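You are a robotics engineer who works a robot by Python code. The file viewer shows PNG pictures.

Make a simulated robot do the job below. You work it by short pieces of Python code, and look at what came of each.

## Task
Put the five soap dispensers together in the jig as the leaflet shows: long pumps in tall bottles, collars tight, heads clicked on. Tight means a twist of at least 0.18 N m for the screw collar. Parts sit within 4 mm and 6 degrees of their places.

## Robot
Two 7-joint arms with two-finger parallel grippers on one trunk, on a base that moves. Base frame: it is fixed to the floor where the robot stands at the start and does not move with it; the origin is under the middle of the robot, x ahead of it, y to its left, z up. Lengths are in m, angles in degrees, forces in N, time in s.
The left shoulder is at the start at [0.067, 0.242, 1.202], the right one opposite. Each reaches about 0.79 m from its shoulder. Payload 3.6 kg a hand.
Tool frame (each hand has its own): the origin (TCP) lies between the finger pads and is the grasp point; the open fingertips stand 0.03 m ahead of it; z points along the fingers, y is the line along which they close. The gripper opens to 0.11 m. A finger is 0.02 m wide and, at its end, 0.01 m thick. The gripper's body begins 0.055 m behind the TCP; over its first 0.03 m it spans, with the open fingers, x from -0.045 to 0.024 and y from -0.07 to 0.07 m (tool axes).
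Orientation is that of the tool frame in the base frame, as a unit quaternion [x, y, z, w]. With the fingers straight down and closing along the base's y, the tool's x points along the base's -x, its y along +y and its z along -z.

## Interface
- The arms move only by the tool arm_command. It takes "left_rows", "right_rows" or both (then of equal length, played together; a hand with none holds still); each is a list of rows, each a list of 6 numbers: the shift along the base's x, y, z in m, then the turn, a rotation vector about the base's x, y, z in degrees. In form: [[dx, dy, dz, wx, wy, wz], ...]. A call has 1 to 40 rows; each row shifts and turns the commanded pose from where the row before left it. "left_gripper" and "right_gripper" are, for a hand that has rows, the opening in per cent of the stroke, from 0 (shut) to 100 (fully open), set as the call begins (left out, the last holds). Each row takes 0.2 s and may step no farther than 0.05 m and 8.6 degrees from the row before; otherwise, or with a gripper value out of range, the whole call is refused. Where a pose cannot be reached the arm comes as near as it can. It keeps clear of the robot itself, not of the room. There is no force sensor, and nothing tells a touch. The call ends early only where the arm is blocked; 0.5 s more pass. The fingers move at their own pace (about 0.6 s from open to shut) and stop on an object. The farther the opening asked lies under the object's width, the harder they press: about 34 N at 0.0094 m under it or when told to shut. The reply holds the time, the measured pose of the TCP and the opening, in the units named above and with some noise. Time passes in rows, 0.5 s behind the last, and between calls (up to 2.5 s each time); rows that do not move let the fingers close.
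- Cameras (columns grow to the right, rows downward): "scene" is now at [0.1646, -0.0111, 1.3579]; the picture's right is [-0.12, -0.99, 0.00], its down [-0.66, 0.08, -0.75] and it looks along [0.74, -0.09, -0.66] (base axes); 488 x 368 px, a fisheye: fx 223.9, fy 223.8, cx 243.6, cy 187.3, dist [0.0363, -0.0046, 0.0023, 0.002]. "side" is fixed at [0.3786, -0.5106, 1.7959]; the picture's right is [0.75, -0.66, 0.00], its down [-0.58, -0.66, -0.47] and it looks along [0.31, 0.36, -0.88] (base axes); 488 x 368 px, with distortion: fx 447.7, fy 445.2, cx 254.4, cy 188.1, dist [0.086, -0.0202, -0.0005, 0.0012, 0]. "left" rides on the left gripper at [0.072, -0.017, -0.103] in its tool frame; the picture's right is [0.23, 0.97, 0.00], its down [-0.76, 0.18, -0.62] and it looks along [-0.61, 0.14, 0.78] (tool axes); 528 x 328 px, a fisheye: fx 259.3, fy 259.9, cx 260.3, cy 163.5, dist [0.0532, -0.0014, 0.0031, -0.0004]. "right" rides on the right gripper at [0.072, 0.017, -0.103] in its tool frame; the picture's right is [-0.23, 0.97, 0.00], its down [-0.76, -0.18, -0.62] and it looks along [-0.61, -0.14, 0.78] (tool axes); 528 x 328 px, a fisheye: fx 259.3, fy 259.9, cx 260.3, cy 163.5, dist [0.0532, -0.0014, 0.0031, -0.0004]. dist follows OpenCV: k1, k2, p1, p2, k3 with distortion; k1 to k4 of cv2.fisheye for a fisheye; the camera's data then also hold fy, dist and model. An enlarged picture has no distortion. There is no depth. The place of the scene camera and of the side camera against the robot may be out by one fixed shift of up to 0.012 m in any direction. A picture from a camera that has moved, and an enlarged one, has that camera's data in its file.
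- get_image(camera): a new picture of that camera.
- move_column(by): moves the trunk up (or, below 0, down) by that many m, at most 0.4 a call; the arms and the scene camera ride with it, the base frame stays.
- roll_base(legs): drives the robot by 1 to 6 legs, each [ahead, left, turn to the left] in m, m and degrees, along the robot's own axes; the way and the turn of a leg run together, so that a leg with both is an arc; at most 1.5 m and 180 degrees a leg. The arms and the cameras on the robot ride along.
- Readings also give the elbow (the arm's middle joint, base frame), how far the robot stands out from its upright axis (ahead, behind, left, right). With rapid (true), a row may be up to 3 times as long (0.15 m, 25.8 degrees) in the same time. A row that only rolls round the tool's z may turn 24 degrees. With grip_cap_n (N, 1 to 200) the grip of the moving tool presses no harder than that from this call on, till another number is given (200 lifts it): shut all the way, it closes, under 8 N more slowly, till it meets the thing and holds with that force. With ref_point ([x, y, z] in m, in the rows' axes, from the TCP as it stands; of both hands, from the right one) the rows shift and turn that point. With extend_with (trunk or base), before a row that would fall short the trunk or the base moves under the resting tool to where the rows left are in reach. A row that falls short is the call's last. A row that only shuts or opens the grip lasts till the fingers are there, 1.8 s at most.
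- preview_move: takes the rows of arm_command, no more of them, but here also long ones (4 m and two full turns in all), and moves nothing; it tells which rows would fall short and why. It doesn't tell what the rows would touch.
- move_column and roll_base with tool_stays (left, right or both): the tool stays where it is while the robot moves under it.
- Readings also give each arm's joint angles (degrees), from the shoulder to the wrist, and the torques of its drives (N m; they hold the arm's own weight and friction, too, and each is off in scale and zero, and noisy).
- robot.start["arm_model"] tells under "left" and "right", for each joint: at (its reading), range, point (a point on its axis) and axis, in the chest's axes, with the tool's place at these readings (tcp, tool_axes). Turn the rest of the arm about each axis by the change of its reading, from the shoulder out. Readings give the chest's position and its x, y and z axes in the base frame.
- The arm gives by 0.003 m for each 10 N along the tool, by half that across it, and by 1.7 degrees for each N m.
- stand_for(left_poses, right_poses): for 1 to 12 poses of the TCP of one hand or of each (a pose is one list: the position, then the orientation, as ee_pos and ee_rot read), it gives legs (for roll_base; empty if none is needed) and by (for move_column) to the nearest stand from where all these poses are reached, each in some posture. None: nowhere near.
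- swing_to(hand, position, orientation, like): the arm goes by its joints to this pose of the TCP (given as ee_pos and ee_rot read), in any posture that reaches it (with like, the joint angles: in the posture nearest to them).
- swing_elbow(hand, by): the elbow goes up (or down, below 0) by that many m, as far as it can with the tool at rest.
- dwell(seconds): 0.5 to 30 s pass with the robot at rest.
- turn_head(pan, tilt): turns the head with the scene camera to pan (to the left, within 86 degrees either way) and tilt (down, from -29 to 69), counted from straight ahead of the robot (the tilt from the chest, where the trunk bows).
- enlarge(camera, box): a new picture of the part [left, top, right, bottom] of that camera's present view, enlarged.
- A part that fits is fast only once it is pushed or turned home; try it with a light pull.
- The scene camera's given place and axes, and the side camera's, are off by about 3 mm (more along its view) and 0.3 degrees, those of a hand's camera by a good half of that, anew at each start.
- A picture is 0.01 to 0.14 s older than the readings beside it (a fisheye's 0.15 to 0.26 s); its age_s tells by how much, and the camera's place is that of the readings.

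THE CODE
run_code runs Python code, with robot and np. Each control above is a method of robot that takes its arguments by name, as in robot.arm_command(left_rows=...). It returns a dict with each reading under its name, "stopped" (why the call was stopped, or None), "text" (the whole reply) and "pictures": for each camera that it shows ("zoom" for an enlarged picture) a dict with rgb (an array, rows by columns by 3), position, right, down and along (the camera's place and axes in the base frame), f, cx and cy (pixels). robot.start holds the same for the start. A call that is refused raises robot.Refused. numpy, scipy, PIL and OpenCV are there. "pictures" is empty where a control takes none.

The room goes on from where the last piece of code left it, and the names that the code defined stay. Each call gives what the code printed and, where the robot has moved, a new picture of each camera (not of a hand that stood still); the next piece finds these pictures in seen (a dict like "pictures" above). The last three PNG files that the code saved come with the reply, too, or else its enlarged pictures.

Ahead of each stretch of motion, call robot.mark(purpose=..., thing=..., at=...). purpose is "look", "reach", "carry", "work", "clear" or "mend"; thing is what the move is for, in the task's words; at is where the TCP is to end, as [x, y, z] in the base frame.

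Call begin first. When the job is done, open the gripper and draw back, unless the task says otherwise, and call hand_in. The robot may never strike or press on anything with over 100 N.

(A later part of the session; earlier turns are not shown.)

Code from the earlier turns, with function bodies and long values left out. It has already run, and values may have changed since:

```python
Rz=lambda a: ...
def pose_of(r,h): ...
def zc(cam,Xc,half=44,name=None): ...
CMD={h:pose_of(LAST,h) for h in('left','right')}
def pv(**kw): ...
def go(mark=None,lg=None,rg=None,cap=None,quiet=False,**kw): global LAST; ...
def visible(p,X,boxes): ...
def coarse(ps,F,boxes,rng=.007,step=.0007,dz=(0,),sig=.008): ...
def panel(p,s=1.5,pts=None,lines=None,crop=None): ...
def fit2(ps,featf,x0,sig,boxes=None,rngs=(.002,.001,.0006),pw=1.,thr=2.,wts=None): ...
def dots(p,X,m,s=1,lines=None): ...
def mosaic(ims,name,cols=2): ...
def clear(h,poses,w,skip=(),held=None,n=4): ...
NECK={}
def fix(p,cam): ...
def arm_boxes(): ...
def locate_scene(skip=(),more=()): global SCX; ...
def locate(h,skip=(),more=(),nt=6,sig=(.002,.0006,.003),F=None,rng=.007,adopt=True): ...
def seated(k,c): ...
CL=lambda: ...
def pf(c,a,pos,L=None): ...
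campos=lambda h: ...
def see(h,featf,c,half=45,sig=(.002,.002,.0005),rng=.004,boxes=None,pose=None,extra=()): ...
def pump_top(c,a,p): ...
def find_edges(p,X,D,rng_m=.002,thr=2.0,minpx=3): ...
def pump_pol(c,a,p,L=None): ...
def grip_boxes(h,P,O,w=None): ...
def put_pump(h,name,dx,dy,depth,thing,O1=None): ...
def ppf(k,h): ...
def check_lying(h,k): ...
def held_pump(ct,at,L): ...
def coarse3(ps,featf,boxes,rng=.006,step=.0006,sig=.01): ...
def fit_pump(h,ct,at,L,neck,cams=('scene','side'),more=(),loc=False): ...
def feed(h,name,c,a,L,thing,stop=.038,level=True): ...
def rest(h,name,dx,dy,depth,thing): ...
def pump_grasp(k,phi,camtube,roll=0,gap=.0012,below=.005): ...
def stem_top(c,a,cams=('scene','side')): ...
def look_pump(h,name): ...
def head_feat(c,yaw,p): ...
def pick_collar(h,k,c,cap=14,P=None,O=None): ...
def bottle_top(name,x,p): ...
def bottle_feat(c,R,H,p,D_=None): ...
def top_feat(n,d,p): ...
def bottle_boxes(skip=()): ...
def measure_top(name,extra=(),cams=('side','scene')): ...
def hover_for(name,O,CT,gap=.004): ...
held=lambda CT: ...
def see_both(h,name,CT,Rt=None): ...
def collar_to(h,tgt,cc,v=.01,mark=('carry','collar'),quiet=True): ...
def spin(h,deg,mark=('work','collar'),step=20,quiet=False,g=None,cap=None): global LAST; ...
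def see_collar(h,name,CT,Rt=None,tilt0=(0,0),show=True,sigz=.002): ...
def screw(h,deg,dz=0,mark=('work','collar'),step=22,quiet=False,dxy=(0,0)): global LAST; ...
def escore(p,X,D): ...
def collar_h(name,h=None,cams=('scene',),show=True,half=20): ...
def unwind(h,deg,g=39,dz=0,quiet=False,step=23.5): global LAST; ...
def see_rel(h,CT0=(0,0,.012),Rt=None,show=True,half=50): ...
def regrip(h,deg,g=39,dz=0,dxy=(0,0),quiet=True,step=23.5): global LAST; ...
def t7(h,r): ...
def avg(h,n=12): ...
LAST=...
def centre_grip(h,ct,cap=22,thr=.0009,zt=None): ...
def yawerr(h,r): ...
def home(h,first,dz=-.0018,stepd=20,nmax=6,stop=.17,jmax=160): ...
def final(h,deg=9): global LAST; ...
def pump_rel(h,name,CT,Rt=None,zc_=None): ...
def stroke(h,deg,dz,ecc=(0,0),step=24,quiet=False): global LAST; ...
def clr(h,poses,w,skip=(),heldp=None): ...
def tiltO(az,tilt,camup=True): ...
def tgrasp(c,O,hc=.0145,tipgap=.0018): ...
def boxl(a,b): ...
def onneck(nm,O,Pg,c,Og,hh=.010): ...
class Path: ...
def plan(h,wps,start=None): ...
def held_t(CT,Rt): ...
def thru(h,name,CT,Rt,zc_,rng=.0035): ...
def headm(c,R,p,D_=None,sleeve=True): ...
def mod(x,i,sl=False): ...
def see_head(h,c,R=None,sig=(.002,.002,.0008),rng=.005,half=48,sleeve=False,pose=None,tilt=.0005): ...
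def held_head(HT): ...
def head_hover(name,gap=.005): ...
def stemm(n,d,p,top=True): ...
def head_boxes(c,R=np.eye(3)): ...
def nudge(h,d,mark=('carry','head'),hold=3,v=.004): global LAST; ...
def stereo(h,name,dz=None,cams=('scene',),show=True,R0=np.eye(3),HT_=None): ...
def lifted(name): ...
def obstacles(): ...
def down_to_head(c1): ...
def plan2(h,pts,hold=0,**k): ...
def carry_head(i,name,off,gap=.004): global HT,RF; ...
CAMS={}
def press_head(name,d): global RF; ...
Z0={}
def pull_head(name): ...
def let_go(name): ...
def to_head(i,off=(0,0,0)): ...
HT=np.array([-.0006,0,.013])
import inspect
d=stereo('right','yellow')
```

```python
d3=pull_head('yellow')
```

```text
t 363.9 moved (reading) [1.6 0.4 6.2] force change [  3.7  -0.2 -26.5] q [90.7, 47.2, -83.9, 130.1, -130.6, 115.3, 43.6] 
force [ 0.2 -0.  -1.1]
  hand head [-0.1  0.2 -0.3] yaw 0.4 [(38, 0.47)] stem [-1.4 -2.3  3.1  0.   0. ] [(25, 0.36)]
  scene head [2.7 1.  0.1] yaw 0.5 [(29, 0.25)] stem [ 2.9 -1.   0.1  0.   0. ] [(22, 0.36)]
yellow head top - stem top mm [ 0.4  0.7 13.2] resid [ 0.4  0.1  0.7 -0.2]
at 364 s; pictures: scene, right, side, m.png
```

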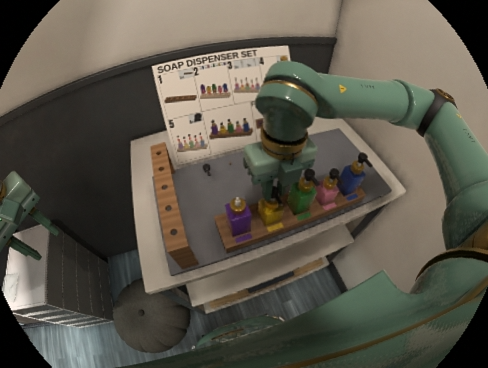

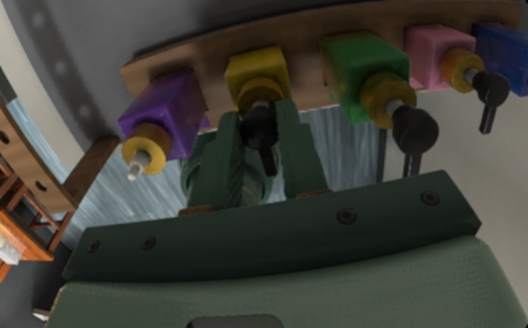

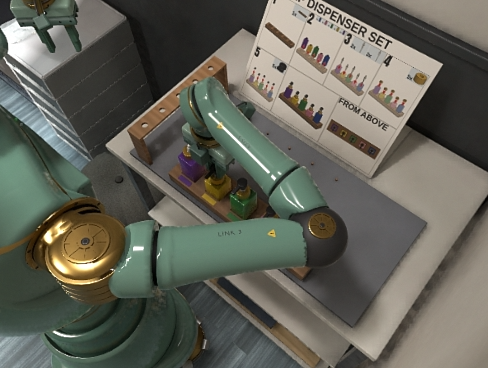

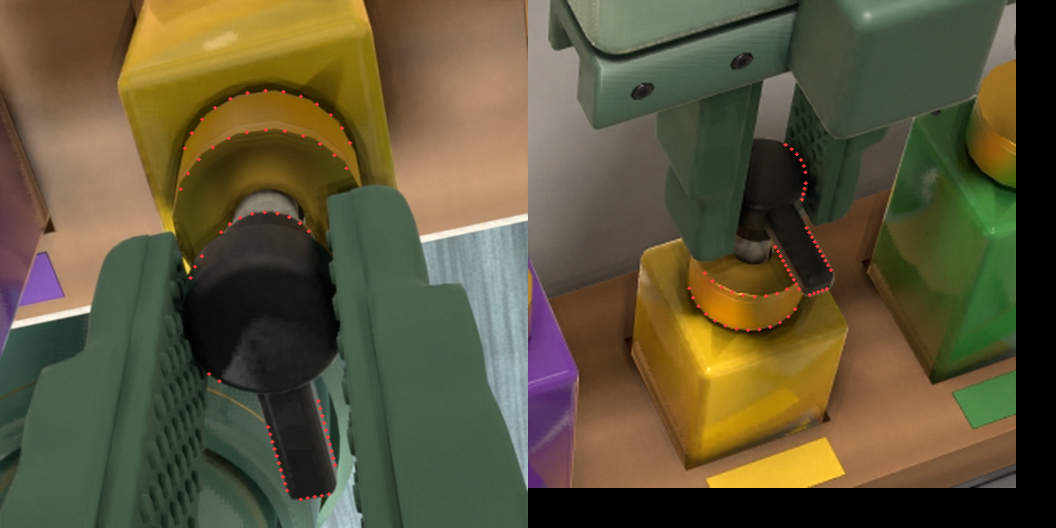

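```python
let_go('yellow')
c1,R1,im=to_head(0)
mosaic([im],'m',1)
```

```text
t 364.5 moved (reading) [-2.3 -0.7 -2. ] force change [-0.3  0.8  0.6] q [90.5, 47.4, -84.0, 130.2, -130.9, 115.0, 43.7] 
12
clear: tip-yellow_top 3 mm @0, tip-yellow_spout 10 mm @0, tip-head0 14 mm @9, tip-spout0 18 mm @9, finger-yellow_top 22 mm @0
every row is in reach
rows 12 t 368.4 chest z 1.2081
right P [ 0.8213 -0.0986  0.9215] dP mm [ 0.8  1.2 -3.5] dR [-0.2  0.2  0.2] grip 0.0329 
   q [86.8, 12.0, -89.6, 63.5, -129.7, 101.2, 19.8] tau [18.88, -1.26, 6.01, 1.22, -0.16, -0.08, -0.03] elbow [ 0.62  -0.301  1.148]
head shift mm [-1.2 -0.8  1. ] yaw -0.1 pitch 0.0 [(47, 0.44)] in tool [-1.2  0.8 40. ]
at 368 s; pictures: scene, right, side, m.png
```

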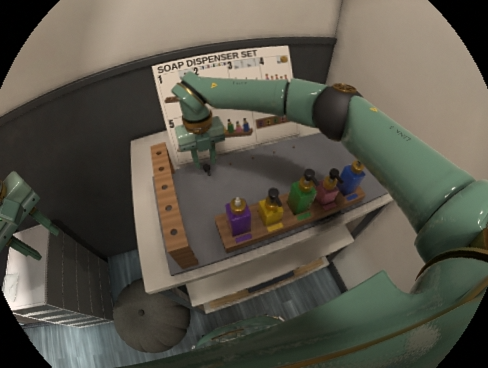

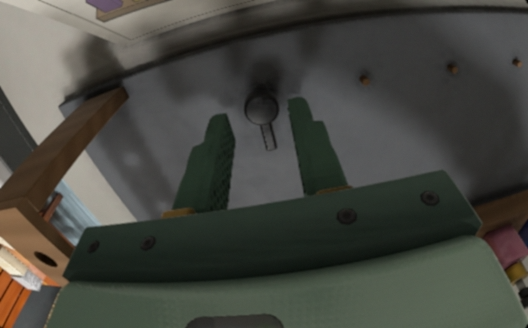

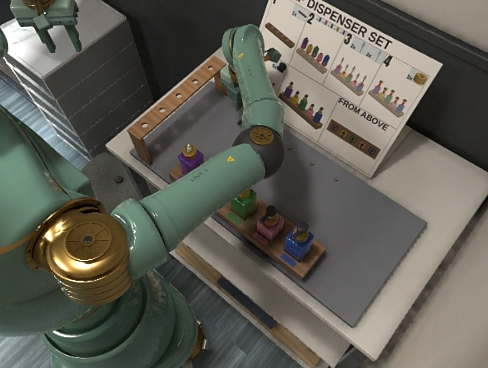

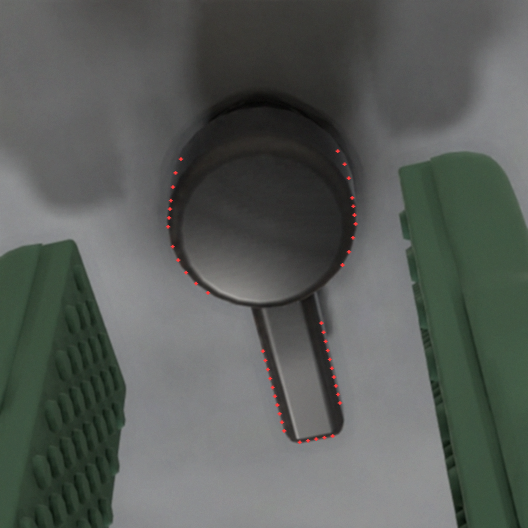

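```python
c2,R2,im=down_to_head(c1+[-.0003,.0002,0])
mosaic([im],'m',1)
```

```text
t 369.3 reading [ 0.8199 -0.0988  0.8982] force [ 0.7  0.6 -1.1]
head shift mm [ 0.6 -0.2 -0.8] yaw -0.1 pitch 0.0 [(47, 0.86)] in tool [ 0.6  0.2 14.3]
at 369 s; pictures: scene, right, side, m.png
```

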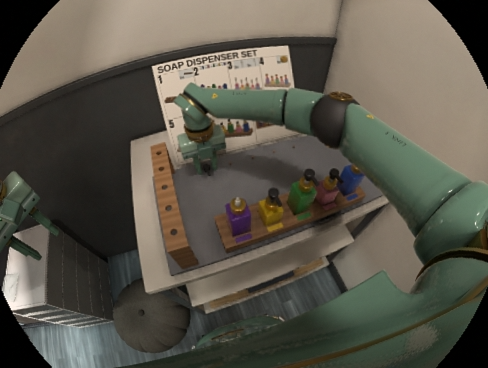

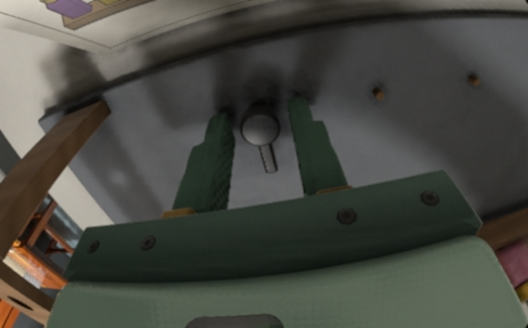

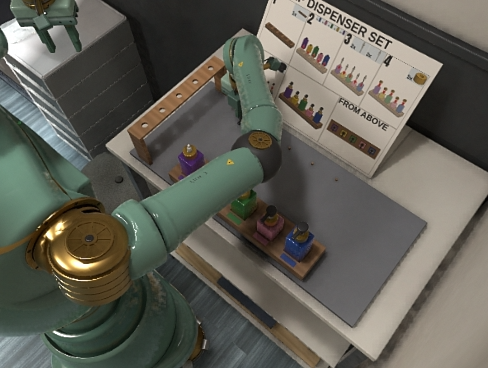

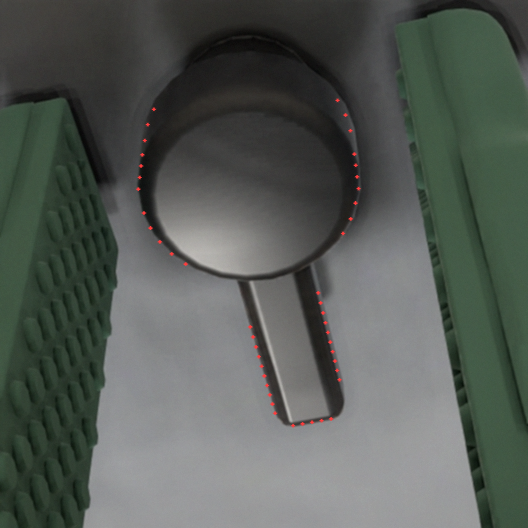

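```python
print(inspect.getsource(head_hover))
print('HT old',HT, 'yellow hover',head_hover('yellow',.0035),NECK['yellow'],NECK['purple'], Z0)
HT=np.array([.0003,0,.0135])
print('purple hover',head_hover('purple',.0035))
ims=[zc('scene',NECK['purple']+[0,0,.01],16)['rgb'],zc('side',NECK['purple']+[0,0,.01],22)['rgb']]
from PIL import Image
mosaic([Image.fromarray(np.asarray(i)) for i in ims],'m',2)
```

```text
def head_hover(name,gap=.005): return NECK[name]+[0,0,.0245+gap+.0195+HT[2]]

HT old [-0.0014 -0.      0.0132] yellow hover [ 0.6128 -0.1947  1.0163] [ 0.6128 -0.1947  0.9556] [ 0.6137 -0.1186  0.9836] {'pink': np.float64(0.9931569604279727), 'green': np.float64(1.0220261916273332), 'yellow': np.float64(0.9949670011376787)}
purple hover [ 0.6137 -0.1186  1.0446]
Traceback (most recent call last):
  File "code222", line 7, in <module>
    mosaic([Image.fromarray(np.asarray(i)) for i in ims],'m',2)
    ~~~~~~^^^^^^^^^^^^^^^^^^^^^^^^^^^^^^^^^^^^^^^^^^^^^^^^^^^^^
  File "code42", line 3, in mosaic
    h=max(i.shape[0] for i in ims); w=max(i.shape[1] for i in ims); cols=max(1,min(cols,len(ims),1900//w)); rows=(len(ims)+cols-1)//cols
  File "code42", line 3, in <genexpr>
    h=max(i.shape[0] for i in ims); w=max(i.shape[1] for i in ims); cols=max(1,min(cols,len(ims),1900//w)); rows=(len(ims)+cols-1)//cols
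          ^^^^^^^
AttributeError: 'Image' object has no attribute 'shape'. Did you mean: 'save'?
at 369 s; pictures: 1925_zoom.png, 1927_zoom.png
```

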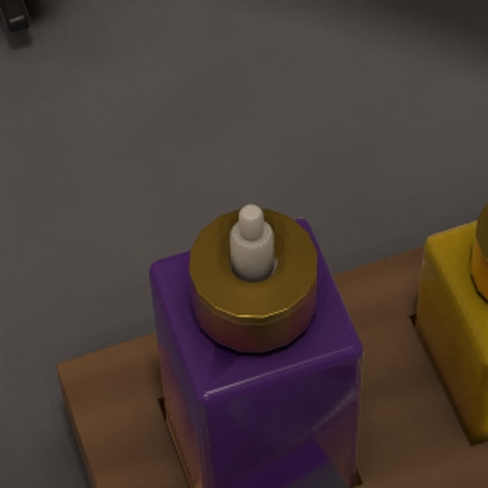

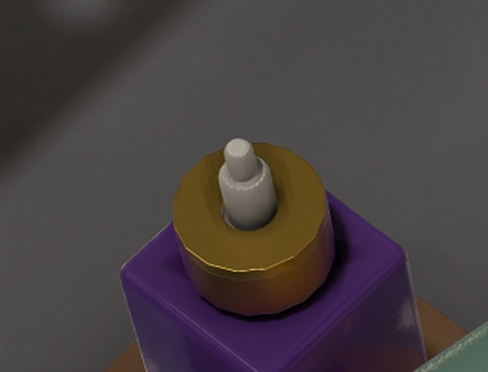

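```python
CAMS['purple']=('scene','side')
d=carry_head(0,'purple',np.array([-.0006,-.002,.0015]),gap=.0035)
```

```text
grip 0.0198
13
clear: held-purple_top 4 mm @9, tip-purple_top 8 mm @9, held-mat 11 mm @0, tip-mat 14 mm @0, house-racktop 29 mm @0
every row is in reach
rows 13 t 373.4 chest z 1.2082
right P [ 0.6138 -0.1193  1.045 ] dP mm [ 0.7  1.4 -1.1] dR [-0.1  0.4  0.1] grip 0.0198 
   q [94.6, 31.5, -80.9, 124.1, -128.7, 120.9, 50.6] tau [14.03, -1.27, 6.35, 0.04, -0.06, -0.05, -0.07] elbow [ 0.597 -0.405  1.198]
head shift mm [-0.2  0.6 -1.2] yaw 0.6 pitch 1.6 [(39, 0.4)] in tool [ 0.1 -0.6 14.7]
  hand head [-0.2 -0.1  0.6] yaw 1.3 [(39, 0.95)] stem [-1.7 -2.7  0.2 -0.4  0.1] [(40, 0.67)]
  scene head [ 3.8  1.6 -0.8] yaw 0.4 [(40, 0.16)] stem [-0.2 -0.5  0.1  0.9 -0. ] [(45, 0.43)]
  side head [2.8 2.3 0.3] yaw 0.2 [(25, 0.2)] stem [-0.3 -0.6  0.   0.5  0.2] [(46, 0.53)]
purple head top - stem top mm [ 1.6  1.1 24.1] resid [-0.   0.1 -0.1 -0.2 -0.2  0.1]
at 373 s; pictures: scene, right, side, m.png
```

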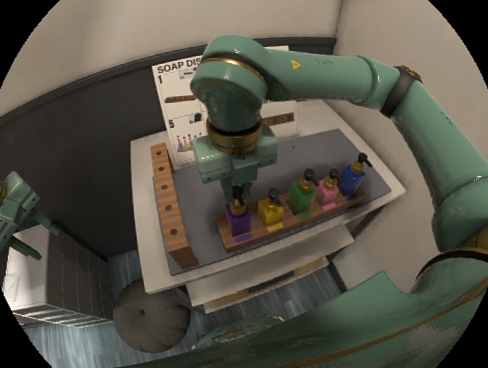

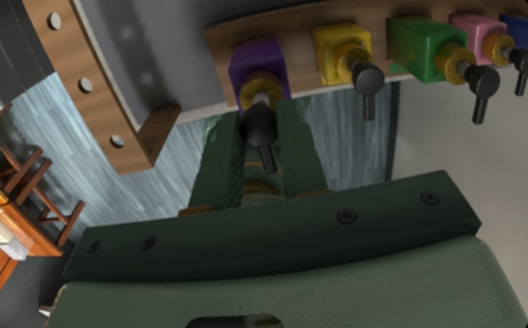

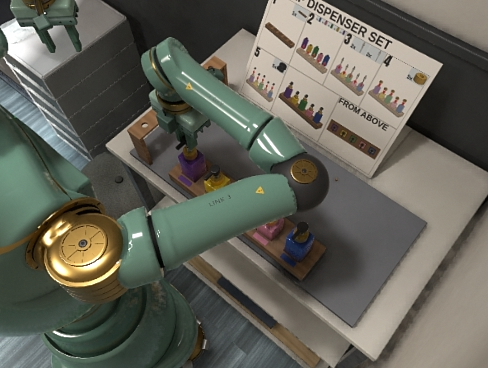

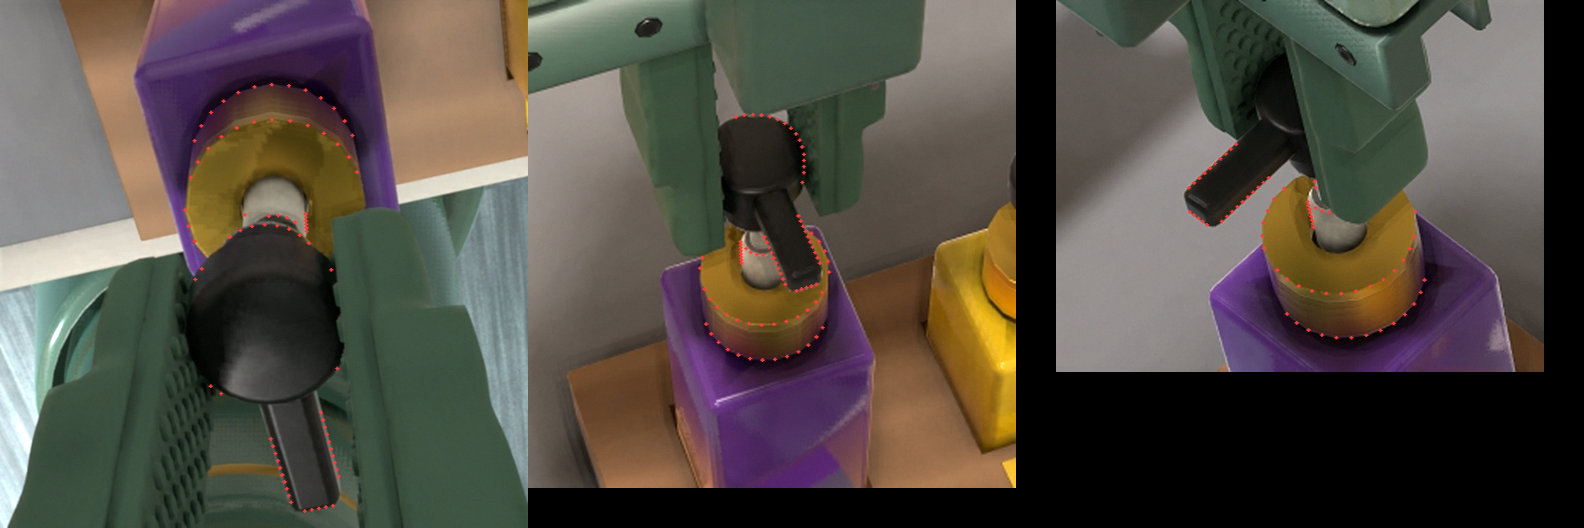

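```python
nudge('right',[-0.0016,-0.0012,-.002],hold=3)
d=stereo('right','purple',cams=CAMS['purple'])
```

```text
t 374.3 moved (reading) [-3.2 -0.7 -1.3] force change [-0.   0.3 -0.2] q [94.4, 31.8, -81.0, 124.7, -128.9, 120.8, 50.7] 
  hand head [-0.3 -0.1  0.5] yaw 1.3 [(37, 1.02)] stem [-1.9 -2.5  0.2 -0.3  0.3] [(43, 0.48)]
  scene head [ 4.1  1.1 -0.6] yaw 0.2 [(36, 0.24)] stem [-0.2 -0.5  0.1  1.1 -0.1] [(37, 0.64)]
  side head [2.9 2.2 0.3] yaw 0.3 [(25, 0.24)] stem [-0.3 -0.6  0.   0.1 -0.4] [(41, 0.45)]
purple head top - stem top mm [ 0.3 -0.6 22.5] resid [ 0.2 -0.1 -0.  -0.4 -0.   0.6]
at 374 s; pictures: scene, side, m.png
```

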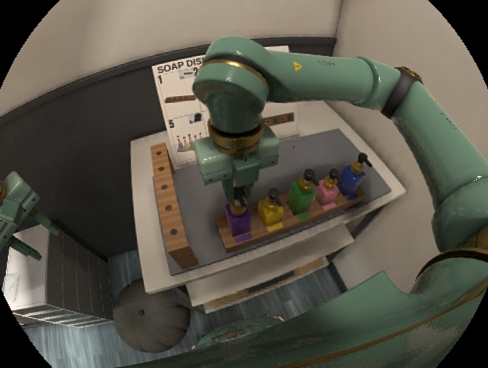

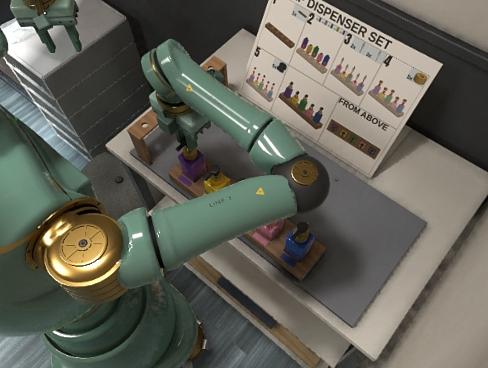

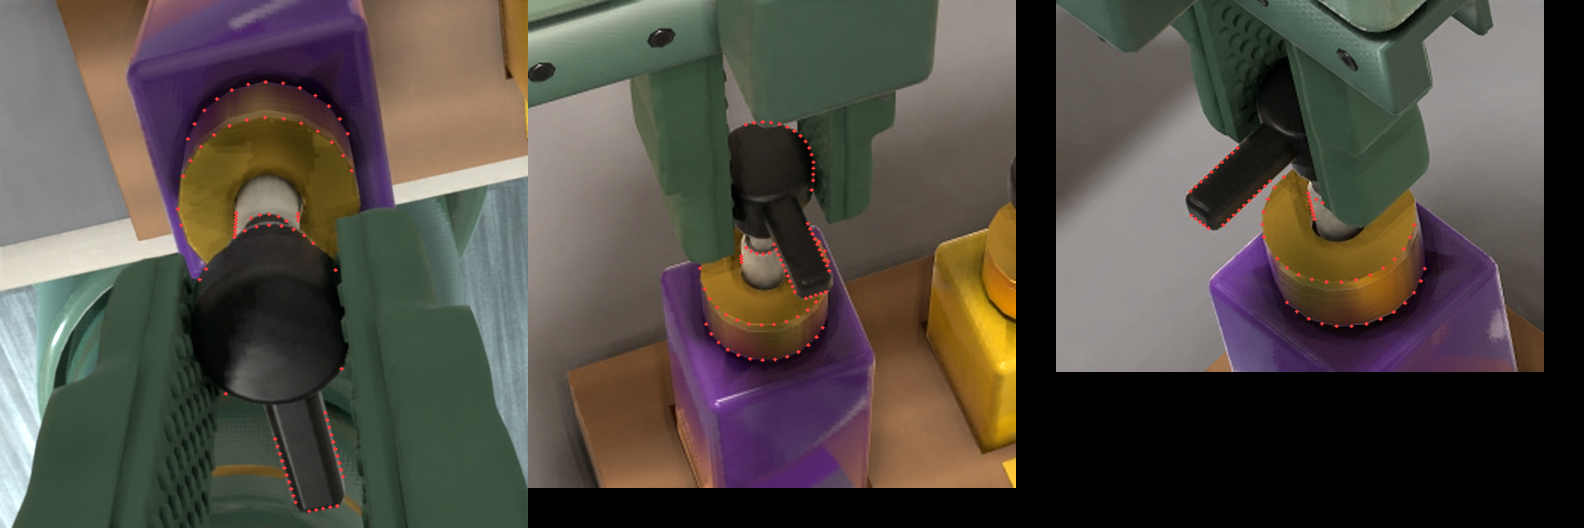

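```python
d2=press_head('purple',d)
```

```text
t 375.4 moved (reading) [ 1.1 -1.  -5.4] force change [-0.8  1.3  8.3] q [93.5, 32.1, -81.5, 124.8, -129.7, 120.0, 51.0] 
force [-0.8  1.3  8.3]
  hand head [-0.1 -0.1  0.7] yaw 1.3 [(37, 0.8)] stem [-2.2 -3.  -5.3  0.3  0.4] [(30, 0.5)]
  scene head [ 1.4 -0.7 -1. ] yaw 0.3 [(32, 0.25)] stem [ 0.3 -0.8  0.1  0.6  0.2] [(32, 0.52)]
  side head [ 0.1 -1.7  0. ] yaw 0.4 [(25, 0.21)] stem [ 0.2 -1.4  0.  -0.1  0.1] [(34, 0.46)]
purple head top - stem top mm [-0.4  0.1 17.5] resid [-0.1  0.2  0.2 -0.1 -0.6 -0.3]
t 376.5 moved (reading) [-0.5  0.4 -4.9] force change [ 1.5 -1.1 20. ] q [92.9, 32.1, -81.9, 125.0, -130.4, 119.3, 51.3] 
force [ 0.7  0.2 28.3]
  hand head [-0.2 -0.1  0.5] yaw 1.3 [(37, 0.97)] stem [ -2.5  -2.9 -13.2   0.    0. ] [(27, 0.64)]
  scene head [ 0.2 -0.6 -0.3] yaw 0.3 [(28, 0.26)] stem [-0.  -1.1  0.   0.   0. ] [(23, 0.38)]
  side head [-0.1 -1.4 -0.1] yaw 0.5 [(25, 0.21)] stem [-0.  -1.2 -0.  -0.2  0.1] [(27, 0.47)]
purple head top - stem top mm [-0.   0.4 12.5] resid [-0.2  0.2  0.2  0.  -0.6 -0.5]
at 377 s; pictures: scene, right, side, m.png
```

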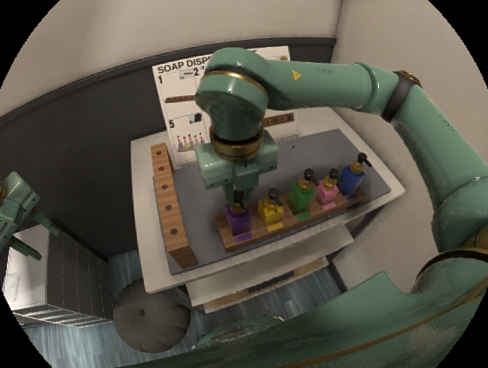

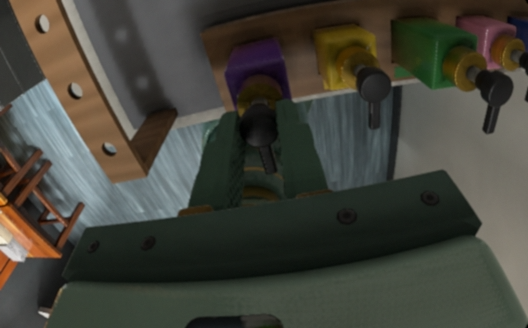

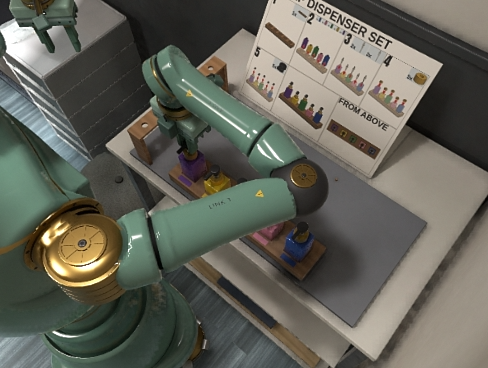

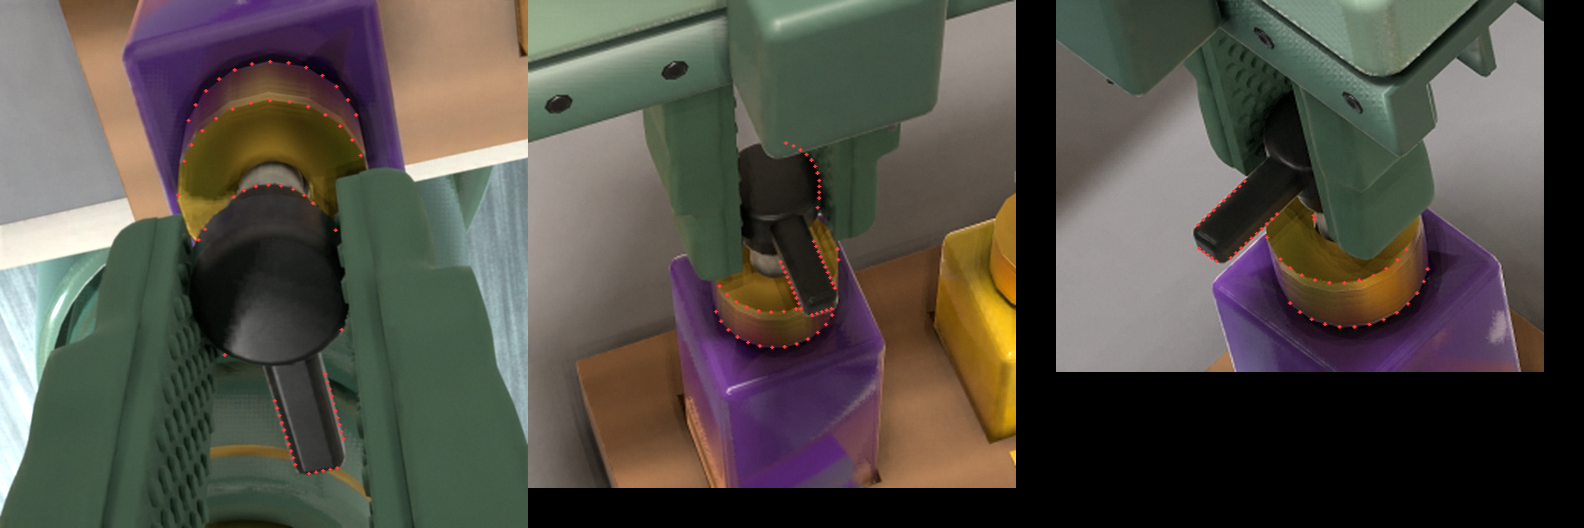

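```python
d3=pull_head('purple')
```

```text
t 377.5 moved (reading) [ 0.8 -1.   3.5] force change [ -1.1   0.3 -29. ] q [93.7, 32.0, -81.6, 124.7, -129.4, 120.0, 51.0] 
force [-0.2  0.7 -0.7]
  hand head [-0.2 -0.1  0.6] yaw 1.3 [(37, 0.86)] stem [-3.  -2.5  0.4  0.   0. ] [(27, 0.74)]
  scene head [ 0.9 -1.9 -0.4] yaw 0.3 [(27, 0.23)] stem [ 1.4 -2.5  0.1  0.1  0.3] [(25, 0.64)]
  side head [ 1.4 -0.9  0.1] yaw 0.4 [(25, 0.28)] stem [ 2.   0.2  0.  -0.2  0.1] [(28, 0.53)]
purple head top - stem top mm [-0.1  0.1 13.5] resid [-0.2  0.2  0.  -0.1 -0.6 -0.4]
at 378 s; pictures: scene, right, side, m.png
```

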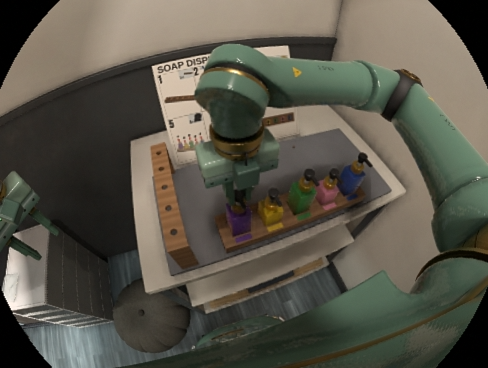

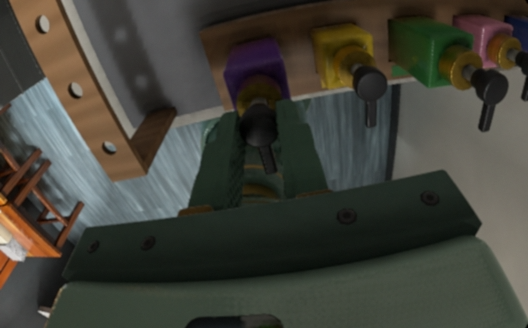

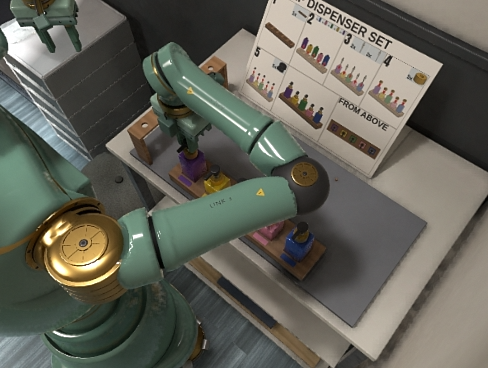

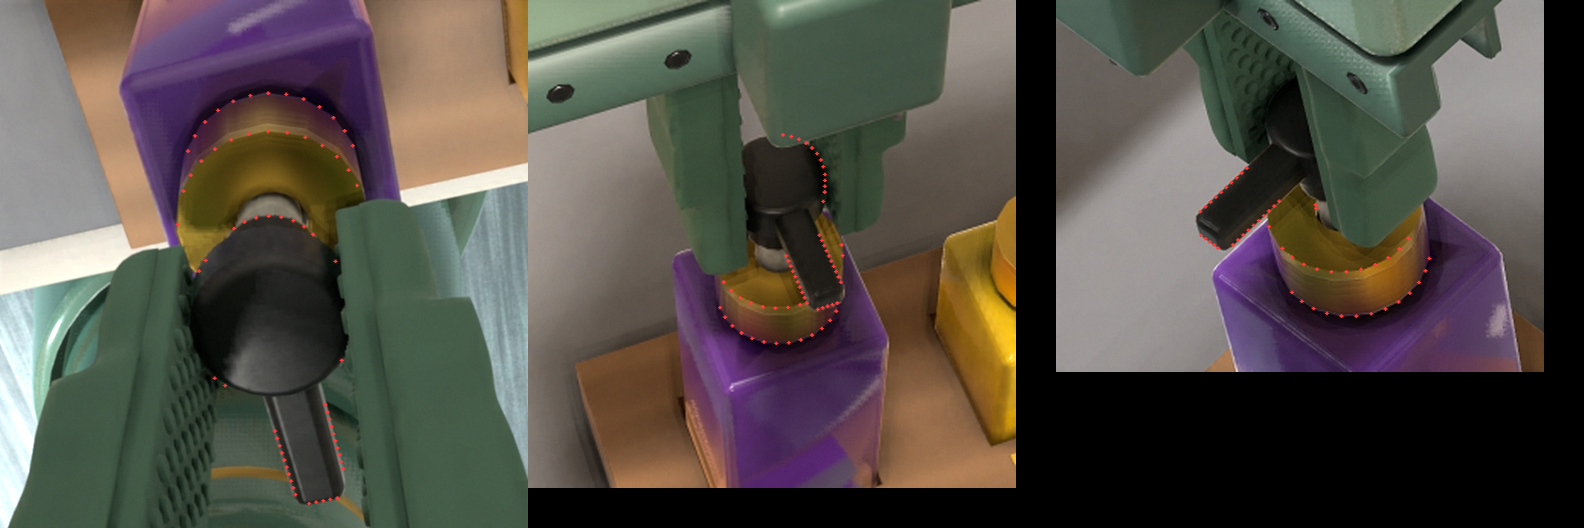

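```python
P,O=CMD['right']; print(P, robot.start.keys())
print(pose_of(robot.start,'right')[0], pose_of(robot.start,'left')[0], pose_of(LAST,'left')[0])
for E in ([.52,-.40,1.14],[.50,-.33,1.14],[.54,-.30,1.15],[.55,-.5,1.15],[.50,-.2,1.13]):
    pa=Path([(P+[0,0,.04],None),([P[0]-.02,P[1]-.04,1.125],None),(E,None)],v=.045,hold=0)
    print(E,len(plan('right',pa)[0])); pv(right=pa)
```

```text
[ 0.6114 -0.1216  1.0374] dict_keys(['stopped', 'text', 't', 'left_ee_pos', 'left_ee_rot', 'left_grip_width', 'left_joint angles', 'left_joint torques', 'left_elbow', 'right_ee_pos', 'right_ee_rot', 'right_grip_width', 'right_joint angles', 'right_joint torques', 'right_elbow', 'trunk travel left (down, up)', 'robot x, y, heading', 'stands out', 'chest position', 'chest axes', 'head pan, tilt', 'pictures', 'arm_model'])
[ 0.2893 -0.3751  1.1827] [0.5408 0.3719 1.1371] [0.609  0.2409 1.079 ]
[0.52, -0.4, 1.14] 10
every row is in reach
[0.5, -0.33, 1.14] 9
right hand would fall short: row 8 (row 8: joint 4 at its end (1 is at the shoulder); short by 0.033 m and 0.0 degrees; the last pose is in reach with the trunk moved by -0.05 m; with extend_with the robot looks for a place from which the rows are in reach)
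[0.54, -0.3, 1.15] 8
every row is in reach
[0.55, -0.5, 1.15] 13
every row is in reach
[0.5, -0.2, 1.13] 7
right hand would fall short: row 6, 7 (row 6: joint 4 at its end (1 is at the shoulder); short by 0.01 m and 0.0 degrees; the last pose is in reach with the trunk moved by -0.05 m; with extend_with the robot looks for a place from which the rows are in reach)
at 378 s; pictures: scene, side
```

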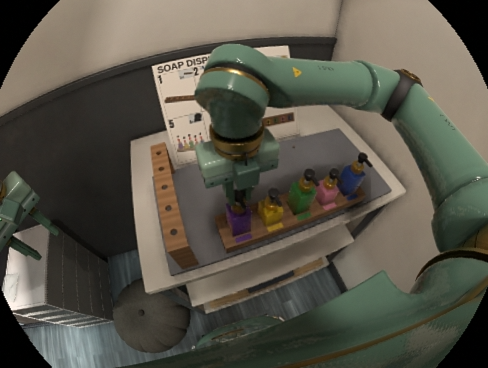

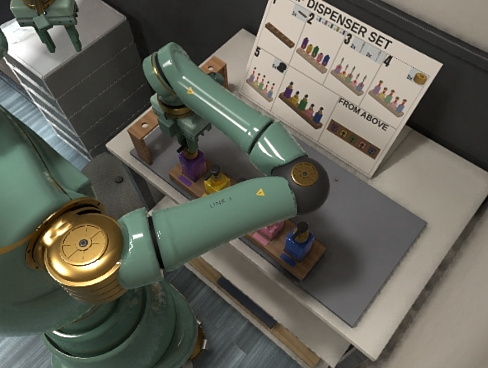

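```python
let_go('purple')
P,O=CMD['right']
pa=Path([(P+[0,0,.04],None),([P[0],P[1]-.015,1.125],None),([P[0],P[1]-.05,1.18],None)],v=.04,hold=0)
rows,poses=plan('right',pa); m=clear('right',poses[1:],33,n=5); assert m>.002
assert 'every row' in pv(right=pa)['text']
r=go(('clear','head'),right=pa)
```

```text
t 378.1 moved (reading) [-0.8 -0.9 -1.3] force change [ 0.2 -0.8  0.2] q [93.4, 32.1, -81.8, 125.0, -129.7, 119.8, 51.2] 
clear: tip-purple_top 3 mm @0, tip-purple_spout 10 mm @0, finger-purple_top 20 mm @0, finger-purple_spout 24 mm @0, tip-purple_neck 31 mm @0
every row is in reach
rows 6 t 380.3 chest z 1.2089
right P [ 0.6126 -0.1708  1.18  ] dP mm [1.3 0.7 0. ] dR [-0.1  0.5  0.2] grip 0.0327 
   q [113.2, 39.4, -74.6, 119.8, -114.7, 133.1, 35.6] tau [13.44, -1.93, 5.63, -2.19, -0.19, 0.06, -0.08] elbow [ 0.563 -0.441  1.285]
at 380 s; pictures: scene, right, side
```

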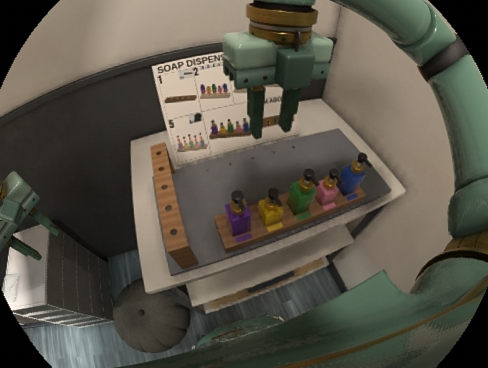

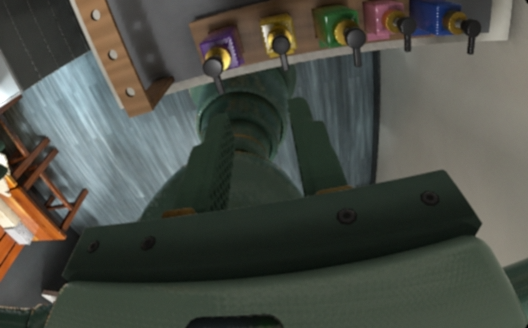

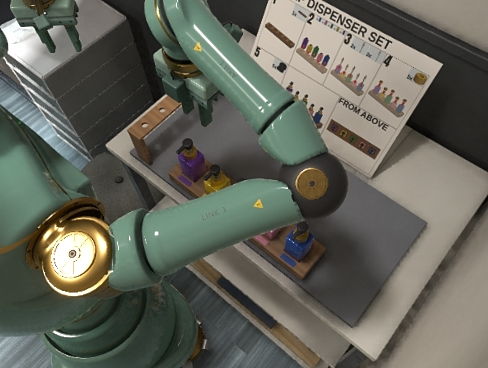

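```python
def Z_(cam,box): return np.asarray(robot.enlarge(camera=cam,box=box)['pictures']['zoom']['rgb'])
br=lambda a,k=1.35:np.clip(a.astype(float)*k,0,255).astype(np.uint8)
mosaic([br(Z_('scene',[210,170,320,255])),br(Z_('scene',[285,145,385,222])),br(Z_('right',[185,0,345,100])),br(Z_('right',[330,0,490,100]))],'a',2)
mosaic([Z_('side',[322,100,395,165]),Z_('scene',[205,108,255,146]),br(Z_('side',[160,125,240,200])),br(Z_('side',[255,210,335,285]))],'b',2)
```

```text
at 380 s; pictures: a.png, b.png
```

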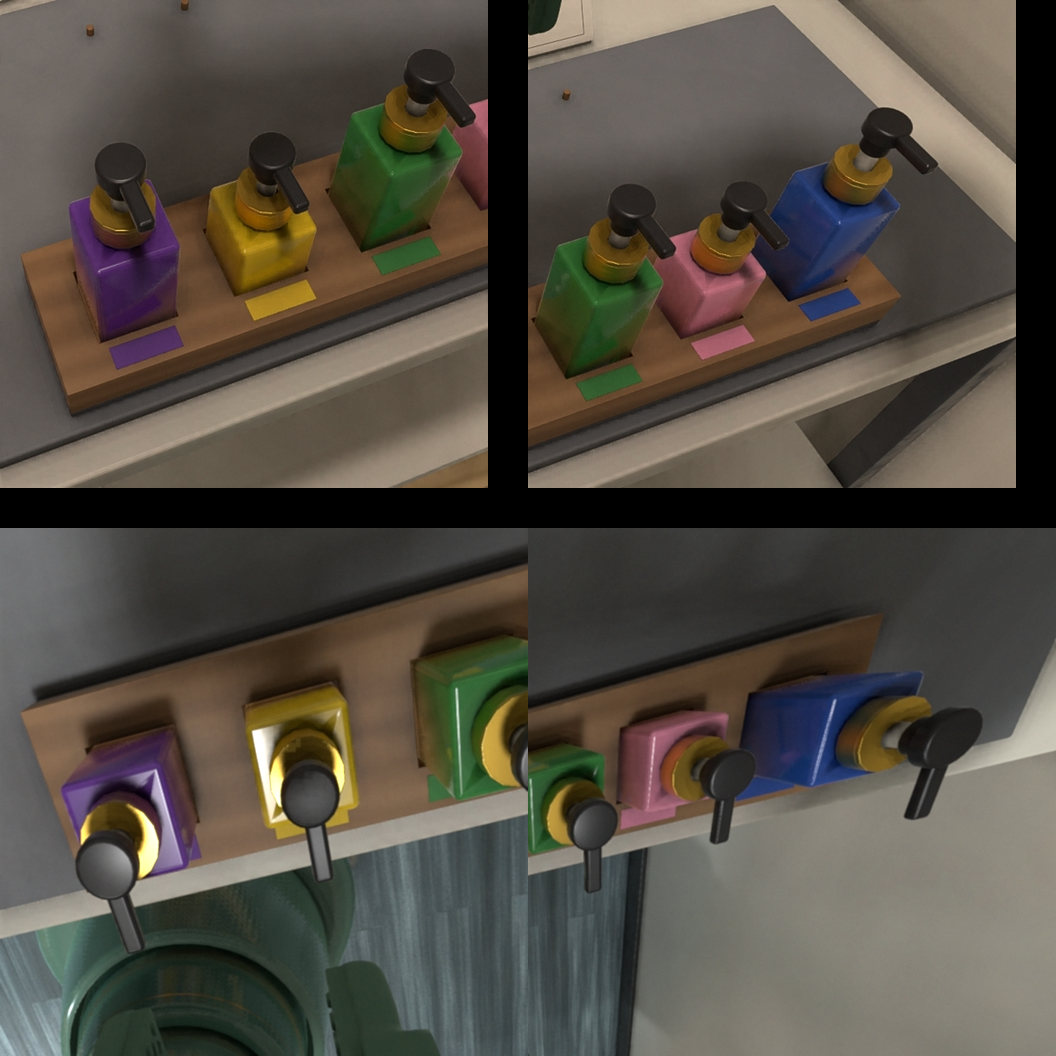

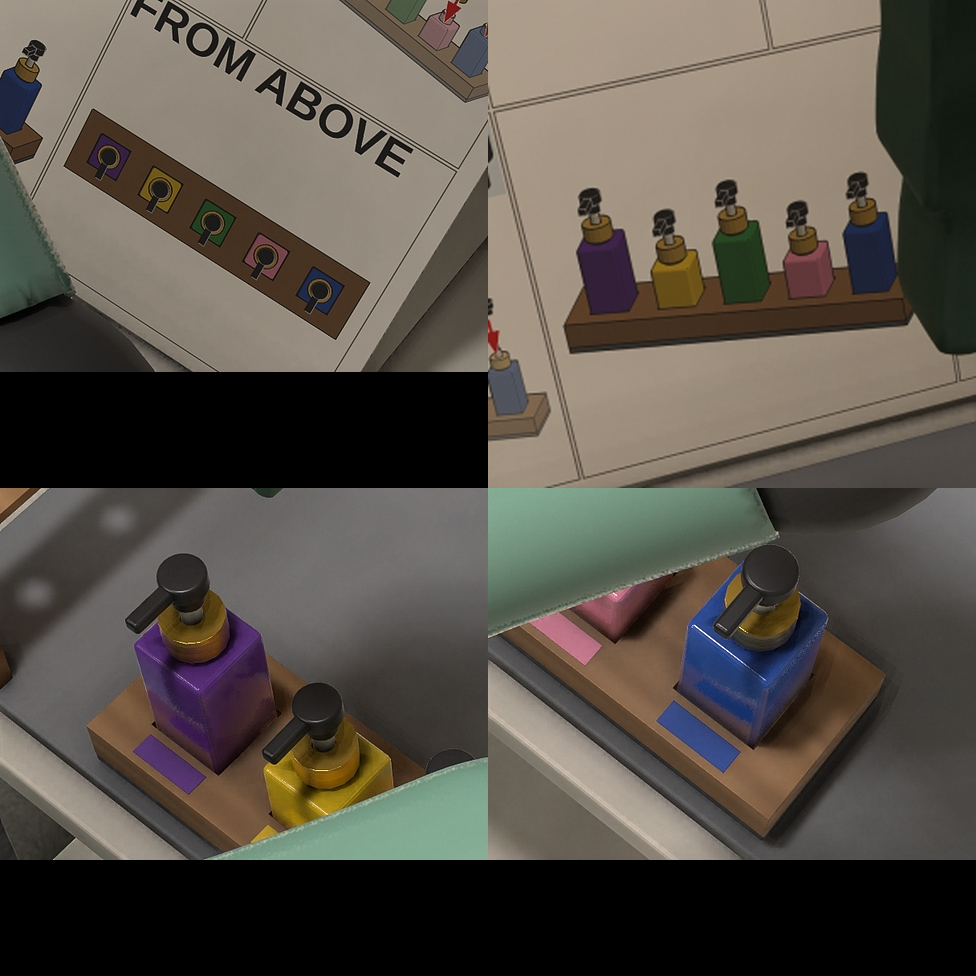

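```python
ims=[]
for name in ['purple','yellow','green','pink','blue']:
    n=NECK[name]; c0=n+[0,0,.0245+.0125]
    cams=['scene']+(['side'] if name in('purple','yellow','blue') else [])
    ps=[zc(cam,n+[-.006,0,.015],18 if cam=='scene' else 24) for cam in cams]
    for cam,p in zip(cams,ps):
        X,D,m=stemm(n,[0,0],p); s=coarse([p],[(X[m],D[m])],head_boxes(c0),rng=.004,step=.0004)
        X,D,m=headm(c0,np.eye(3),p,sleeve=False); t=coarse([p],[(X[m],D[m,:3])],[],rng=.004,step=.0004)
        x,ih=fit2([p],lambda x,p:headm(c0+x[:3],Rz(np.degrees(x[3])),p,sleeve=False),np.r_[t,0],[.002,.002,.001,.06],boxes=[],rngs=(.001,.0006,.0004))
        bx=head_boxes(c0+x[:3])
        y,is_=fit2([p],lambda y,p:stemm(n+y[:3],y[3:],p),np.r_[s,0,0],[.002,.002,.0005,.0004,.0004],boxes=bx,rngs=(.001,.0006,.0004))
        print(name,cam,'head',np.round(x[:3]*1000,1),'yaw',round(np.degrees(x[3]),1),ih,'collar',np.round(y[:3]*1000,1),is_)
        X,D,m=headm(c0+x[:3],Rz(np.degrees(x[3])),p,sleeve=False); X2,D2,m2=stemm(n+y[:3],y[3:],p)
        q=dict(p); q['rgb']=br(np.asarray(p['rgb']),1.5)
        if cam=='scene' or name=='blue': ims.append(dots(q,np.r_[X,X2],np.r_[m,m2&visible(p,X2,bx)]))
mosaic(ims,'m',3)
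```

```text
purple scene head [ 1.  -0.3 -2.3] yaw 0.5 [(54, 0.51)] collar [-0.3 -0.3 -0.1] [(29, 0.53)]
purple side head [-0.8 -0.2 -0.8] yaw 0.5 [(49, 0.28)] collar [-1.1 -0.8 -0. ] [(34, 0.4)]
yellow scene head [ 1.5  1.5 -1.7] yaw 0.4 [(50, 0.45)] collar [ 0.6  1.2 -0.1] [(29, 0.37)]
yellow side head [ 0.1  1.5 -0.6] yaw 0.5 [(49, 0.37)] collar [-0.1  0.7  0. ] [(32, 0.24)]
green scene head [ 1.8 -0.6 -1.4] yaw 1.7 [(53, 0.46)] collar [ 1.1 -0.2 -0. ] [(38, 0.32)]
pink scene head [ 1.  -0.8 -1.2] yaw 1.1 [(48, 0.29)] collar [-0.   0.1  0.1] [(44, 0.38)]
blue scene head [ 1.1  0.1 -0.6] yaw -0.1 [(48, 0.84)] collar [0.4 0.8 0.1] [(47, 0.34)]
blue side head [ 0.3  0.4 -0.9] yaw -0.0 [(52, 0.38)] collar [ 0.1  0.5 -0. ] [(26, 0.47)]
at 380 s; pictures: m.png
```

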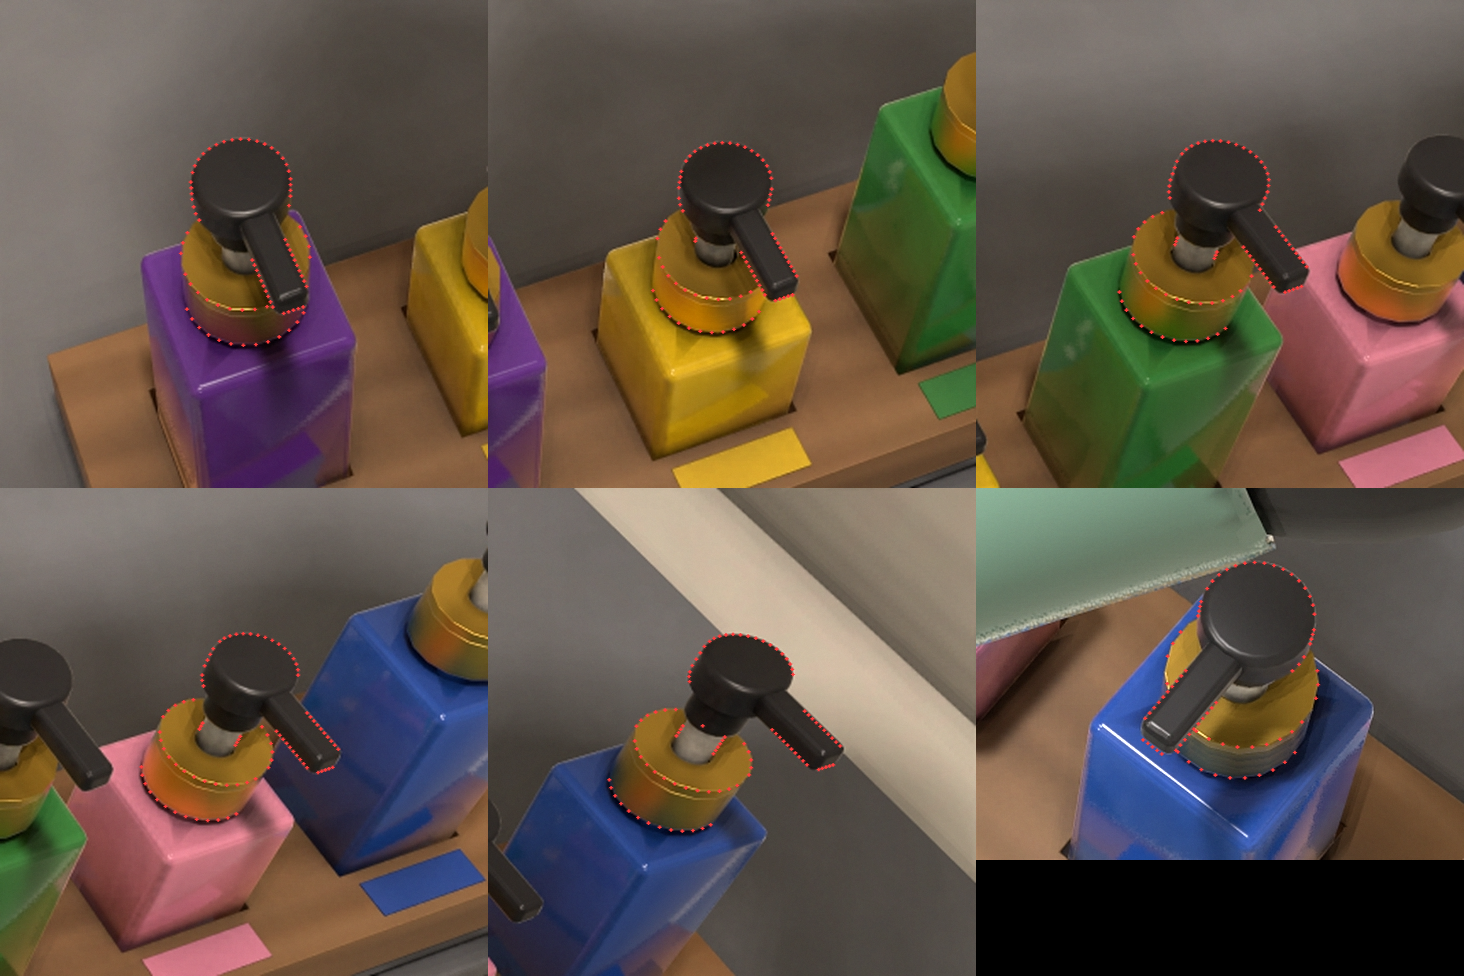

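Request:
hand_in()

```text
Handed in.
```

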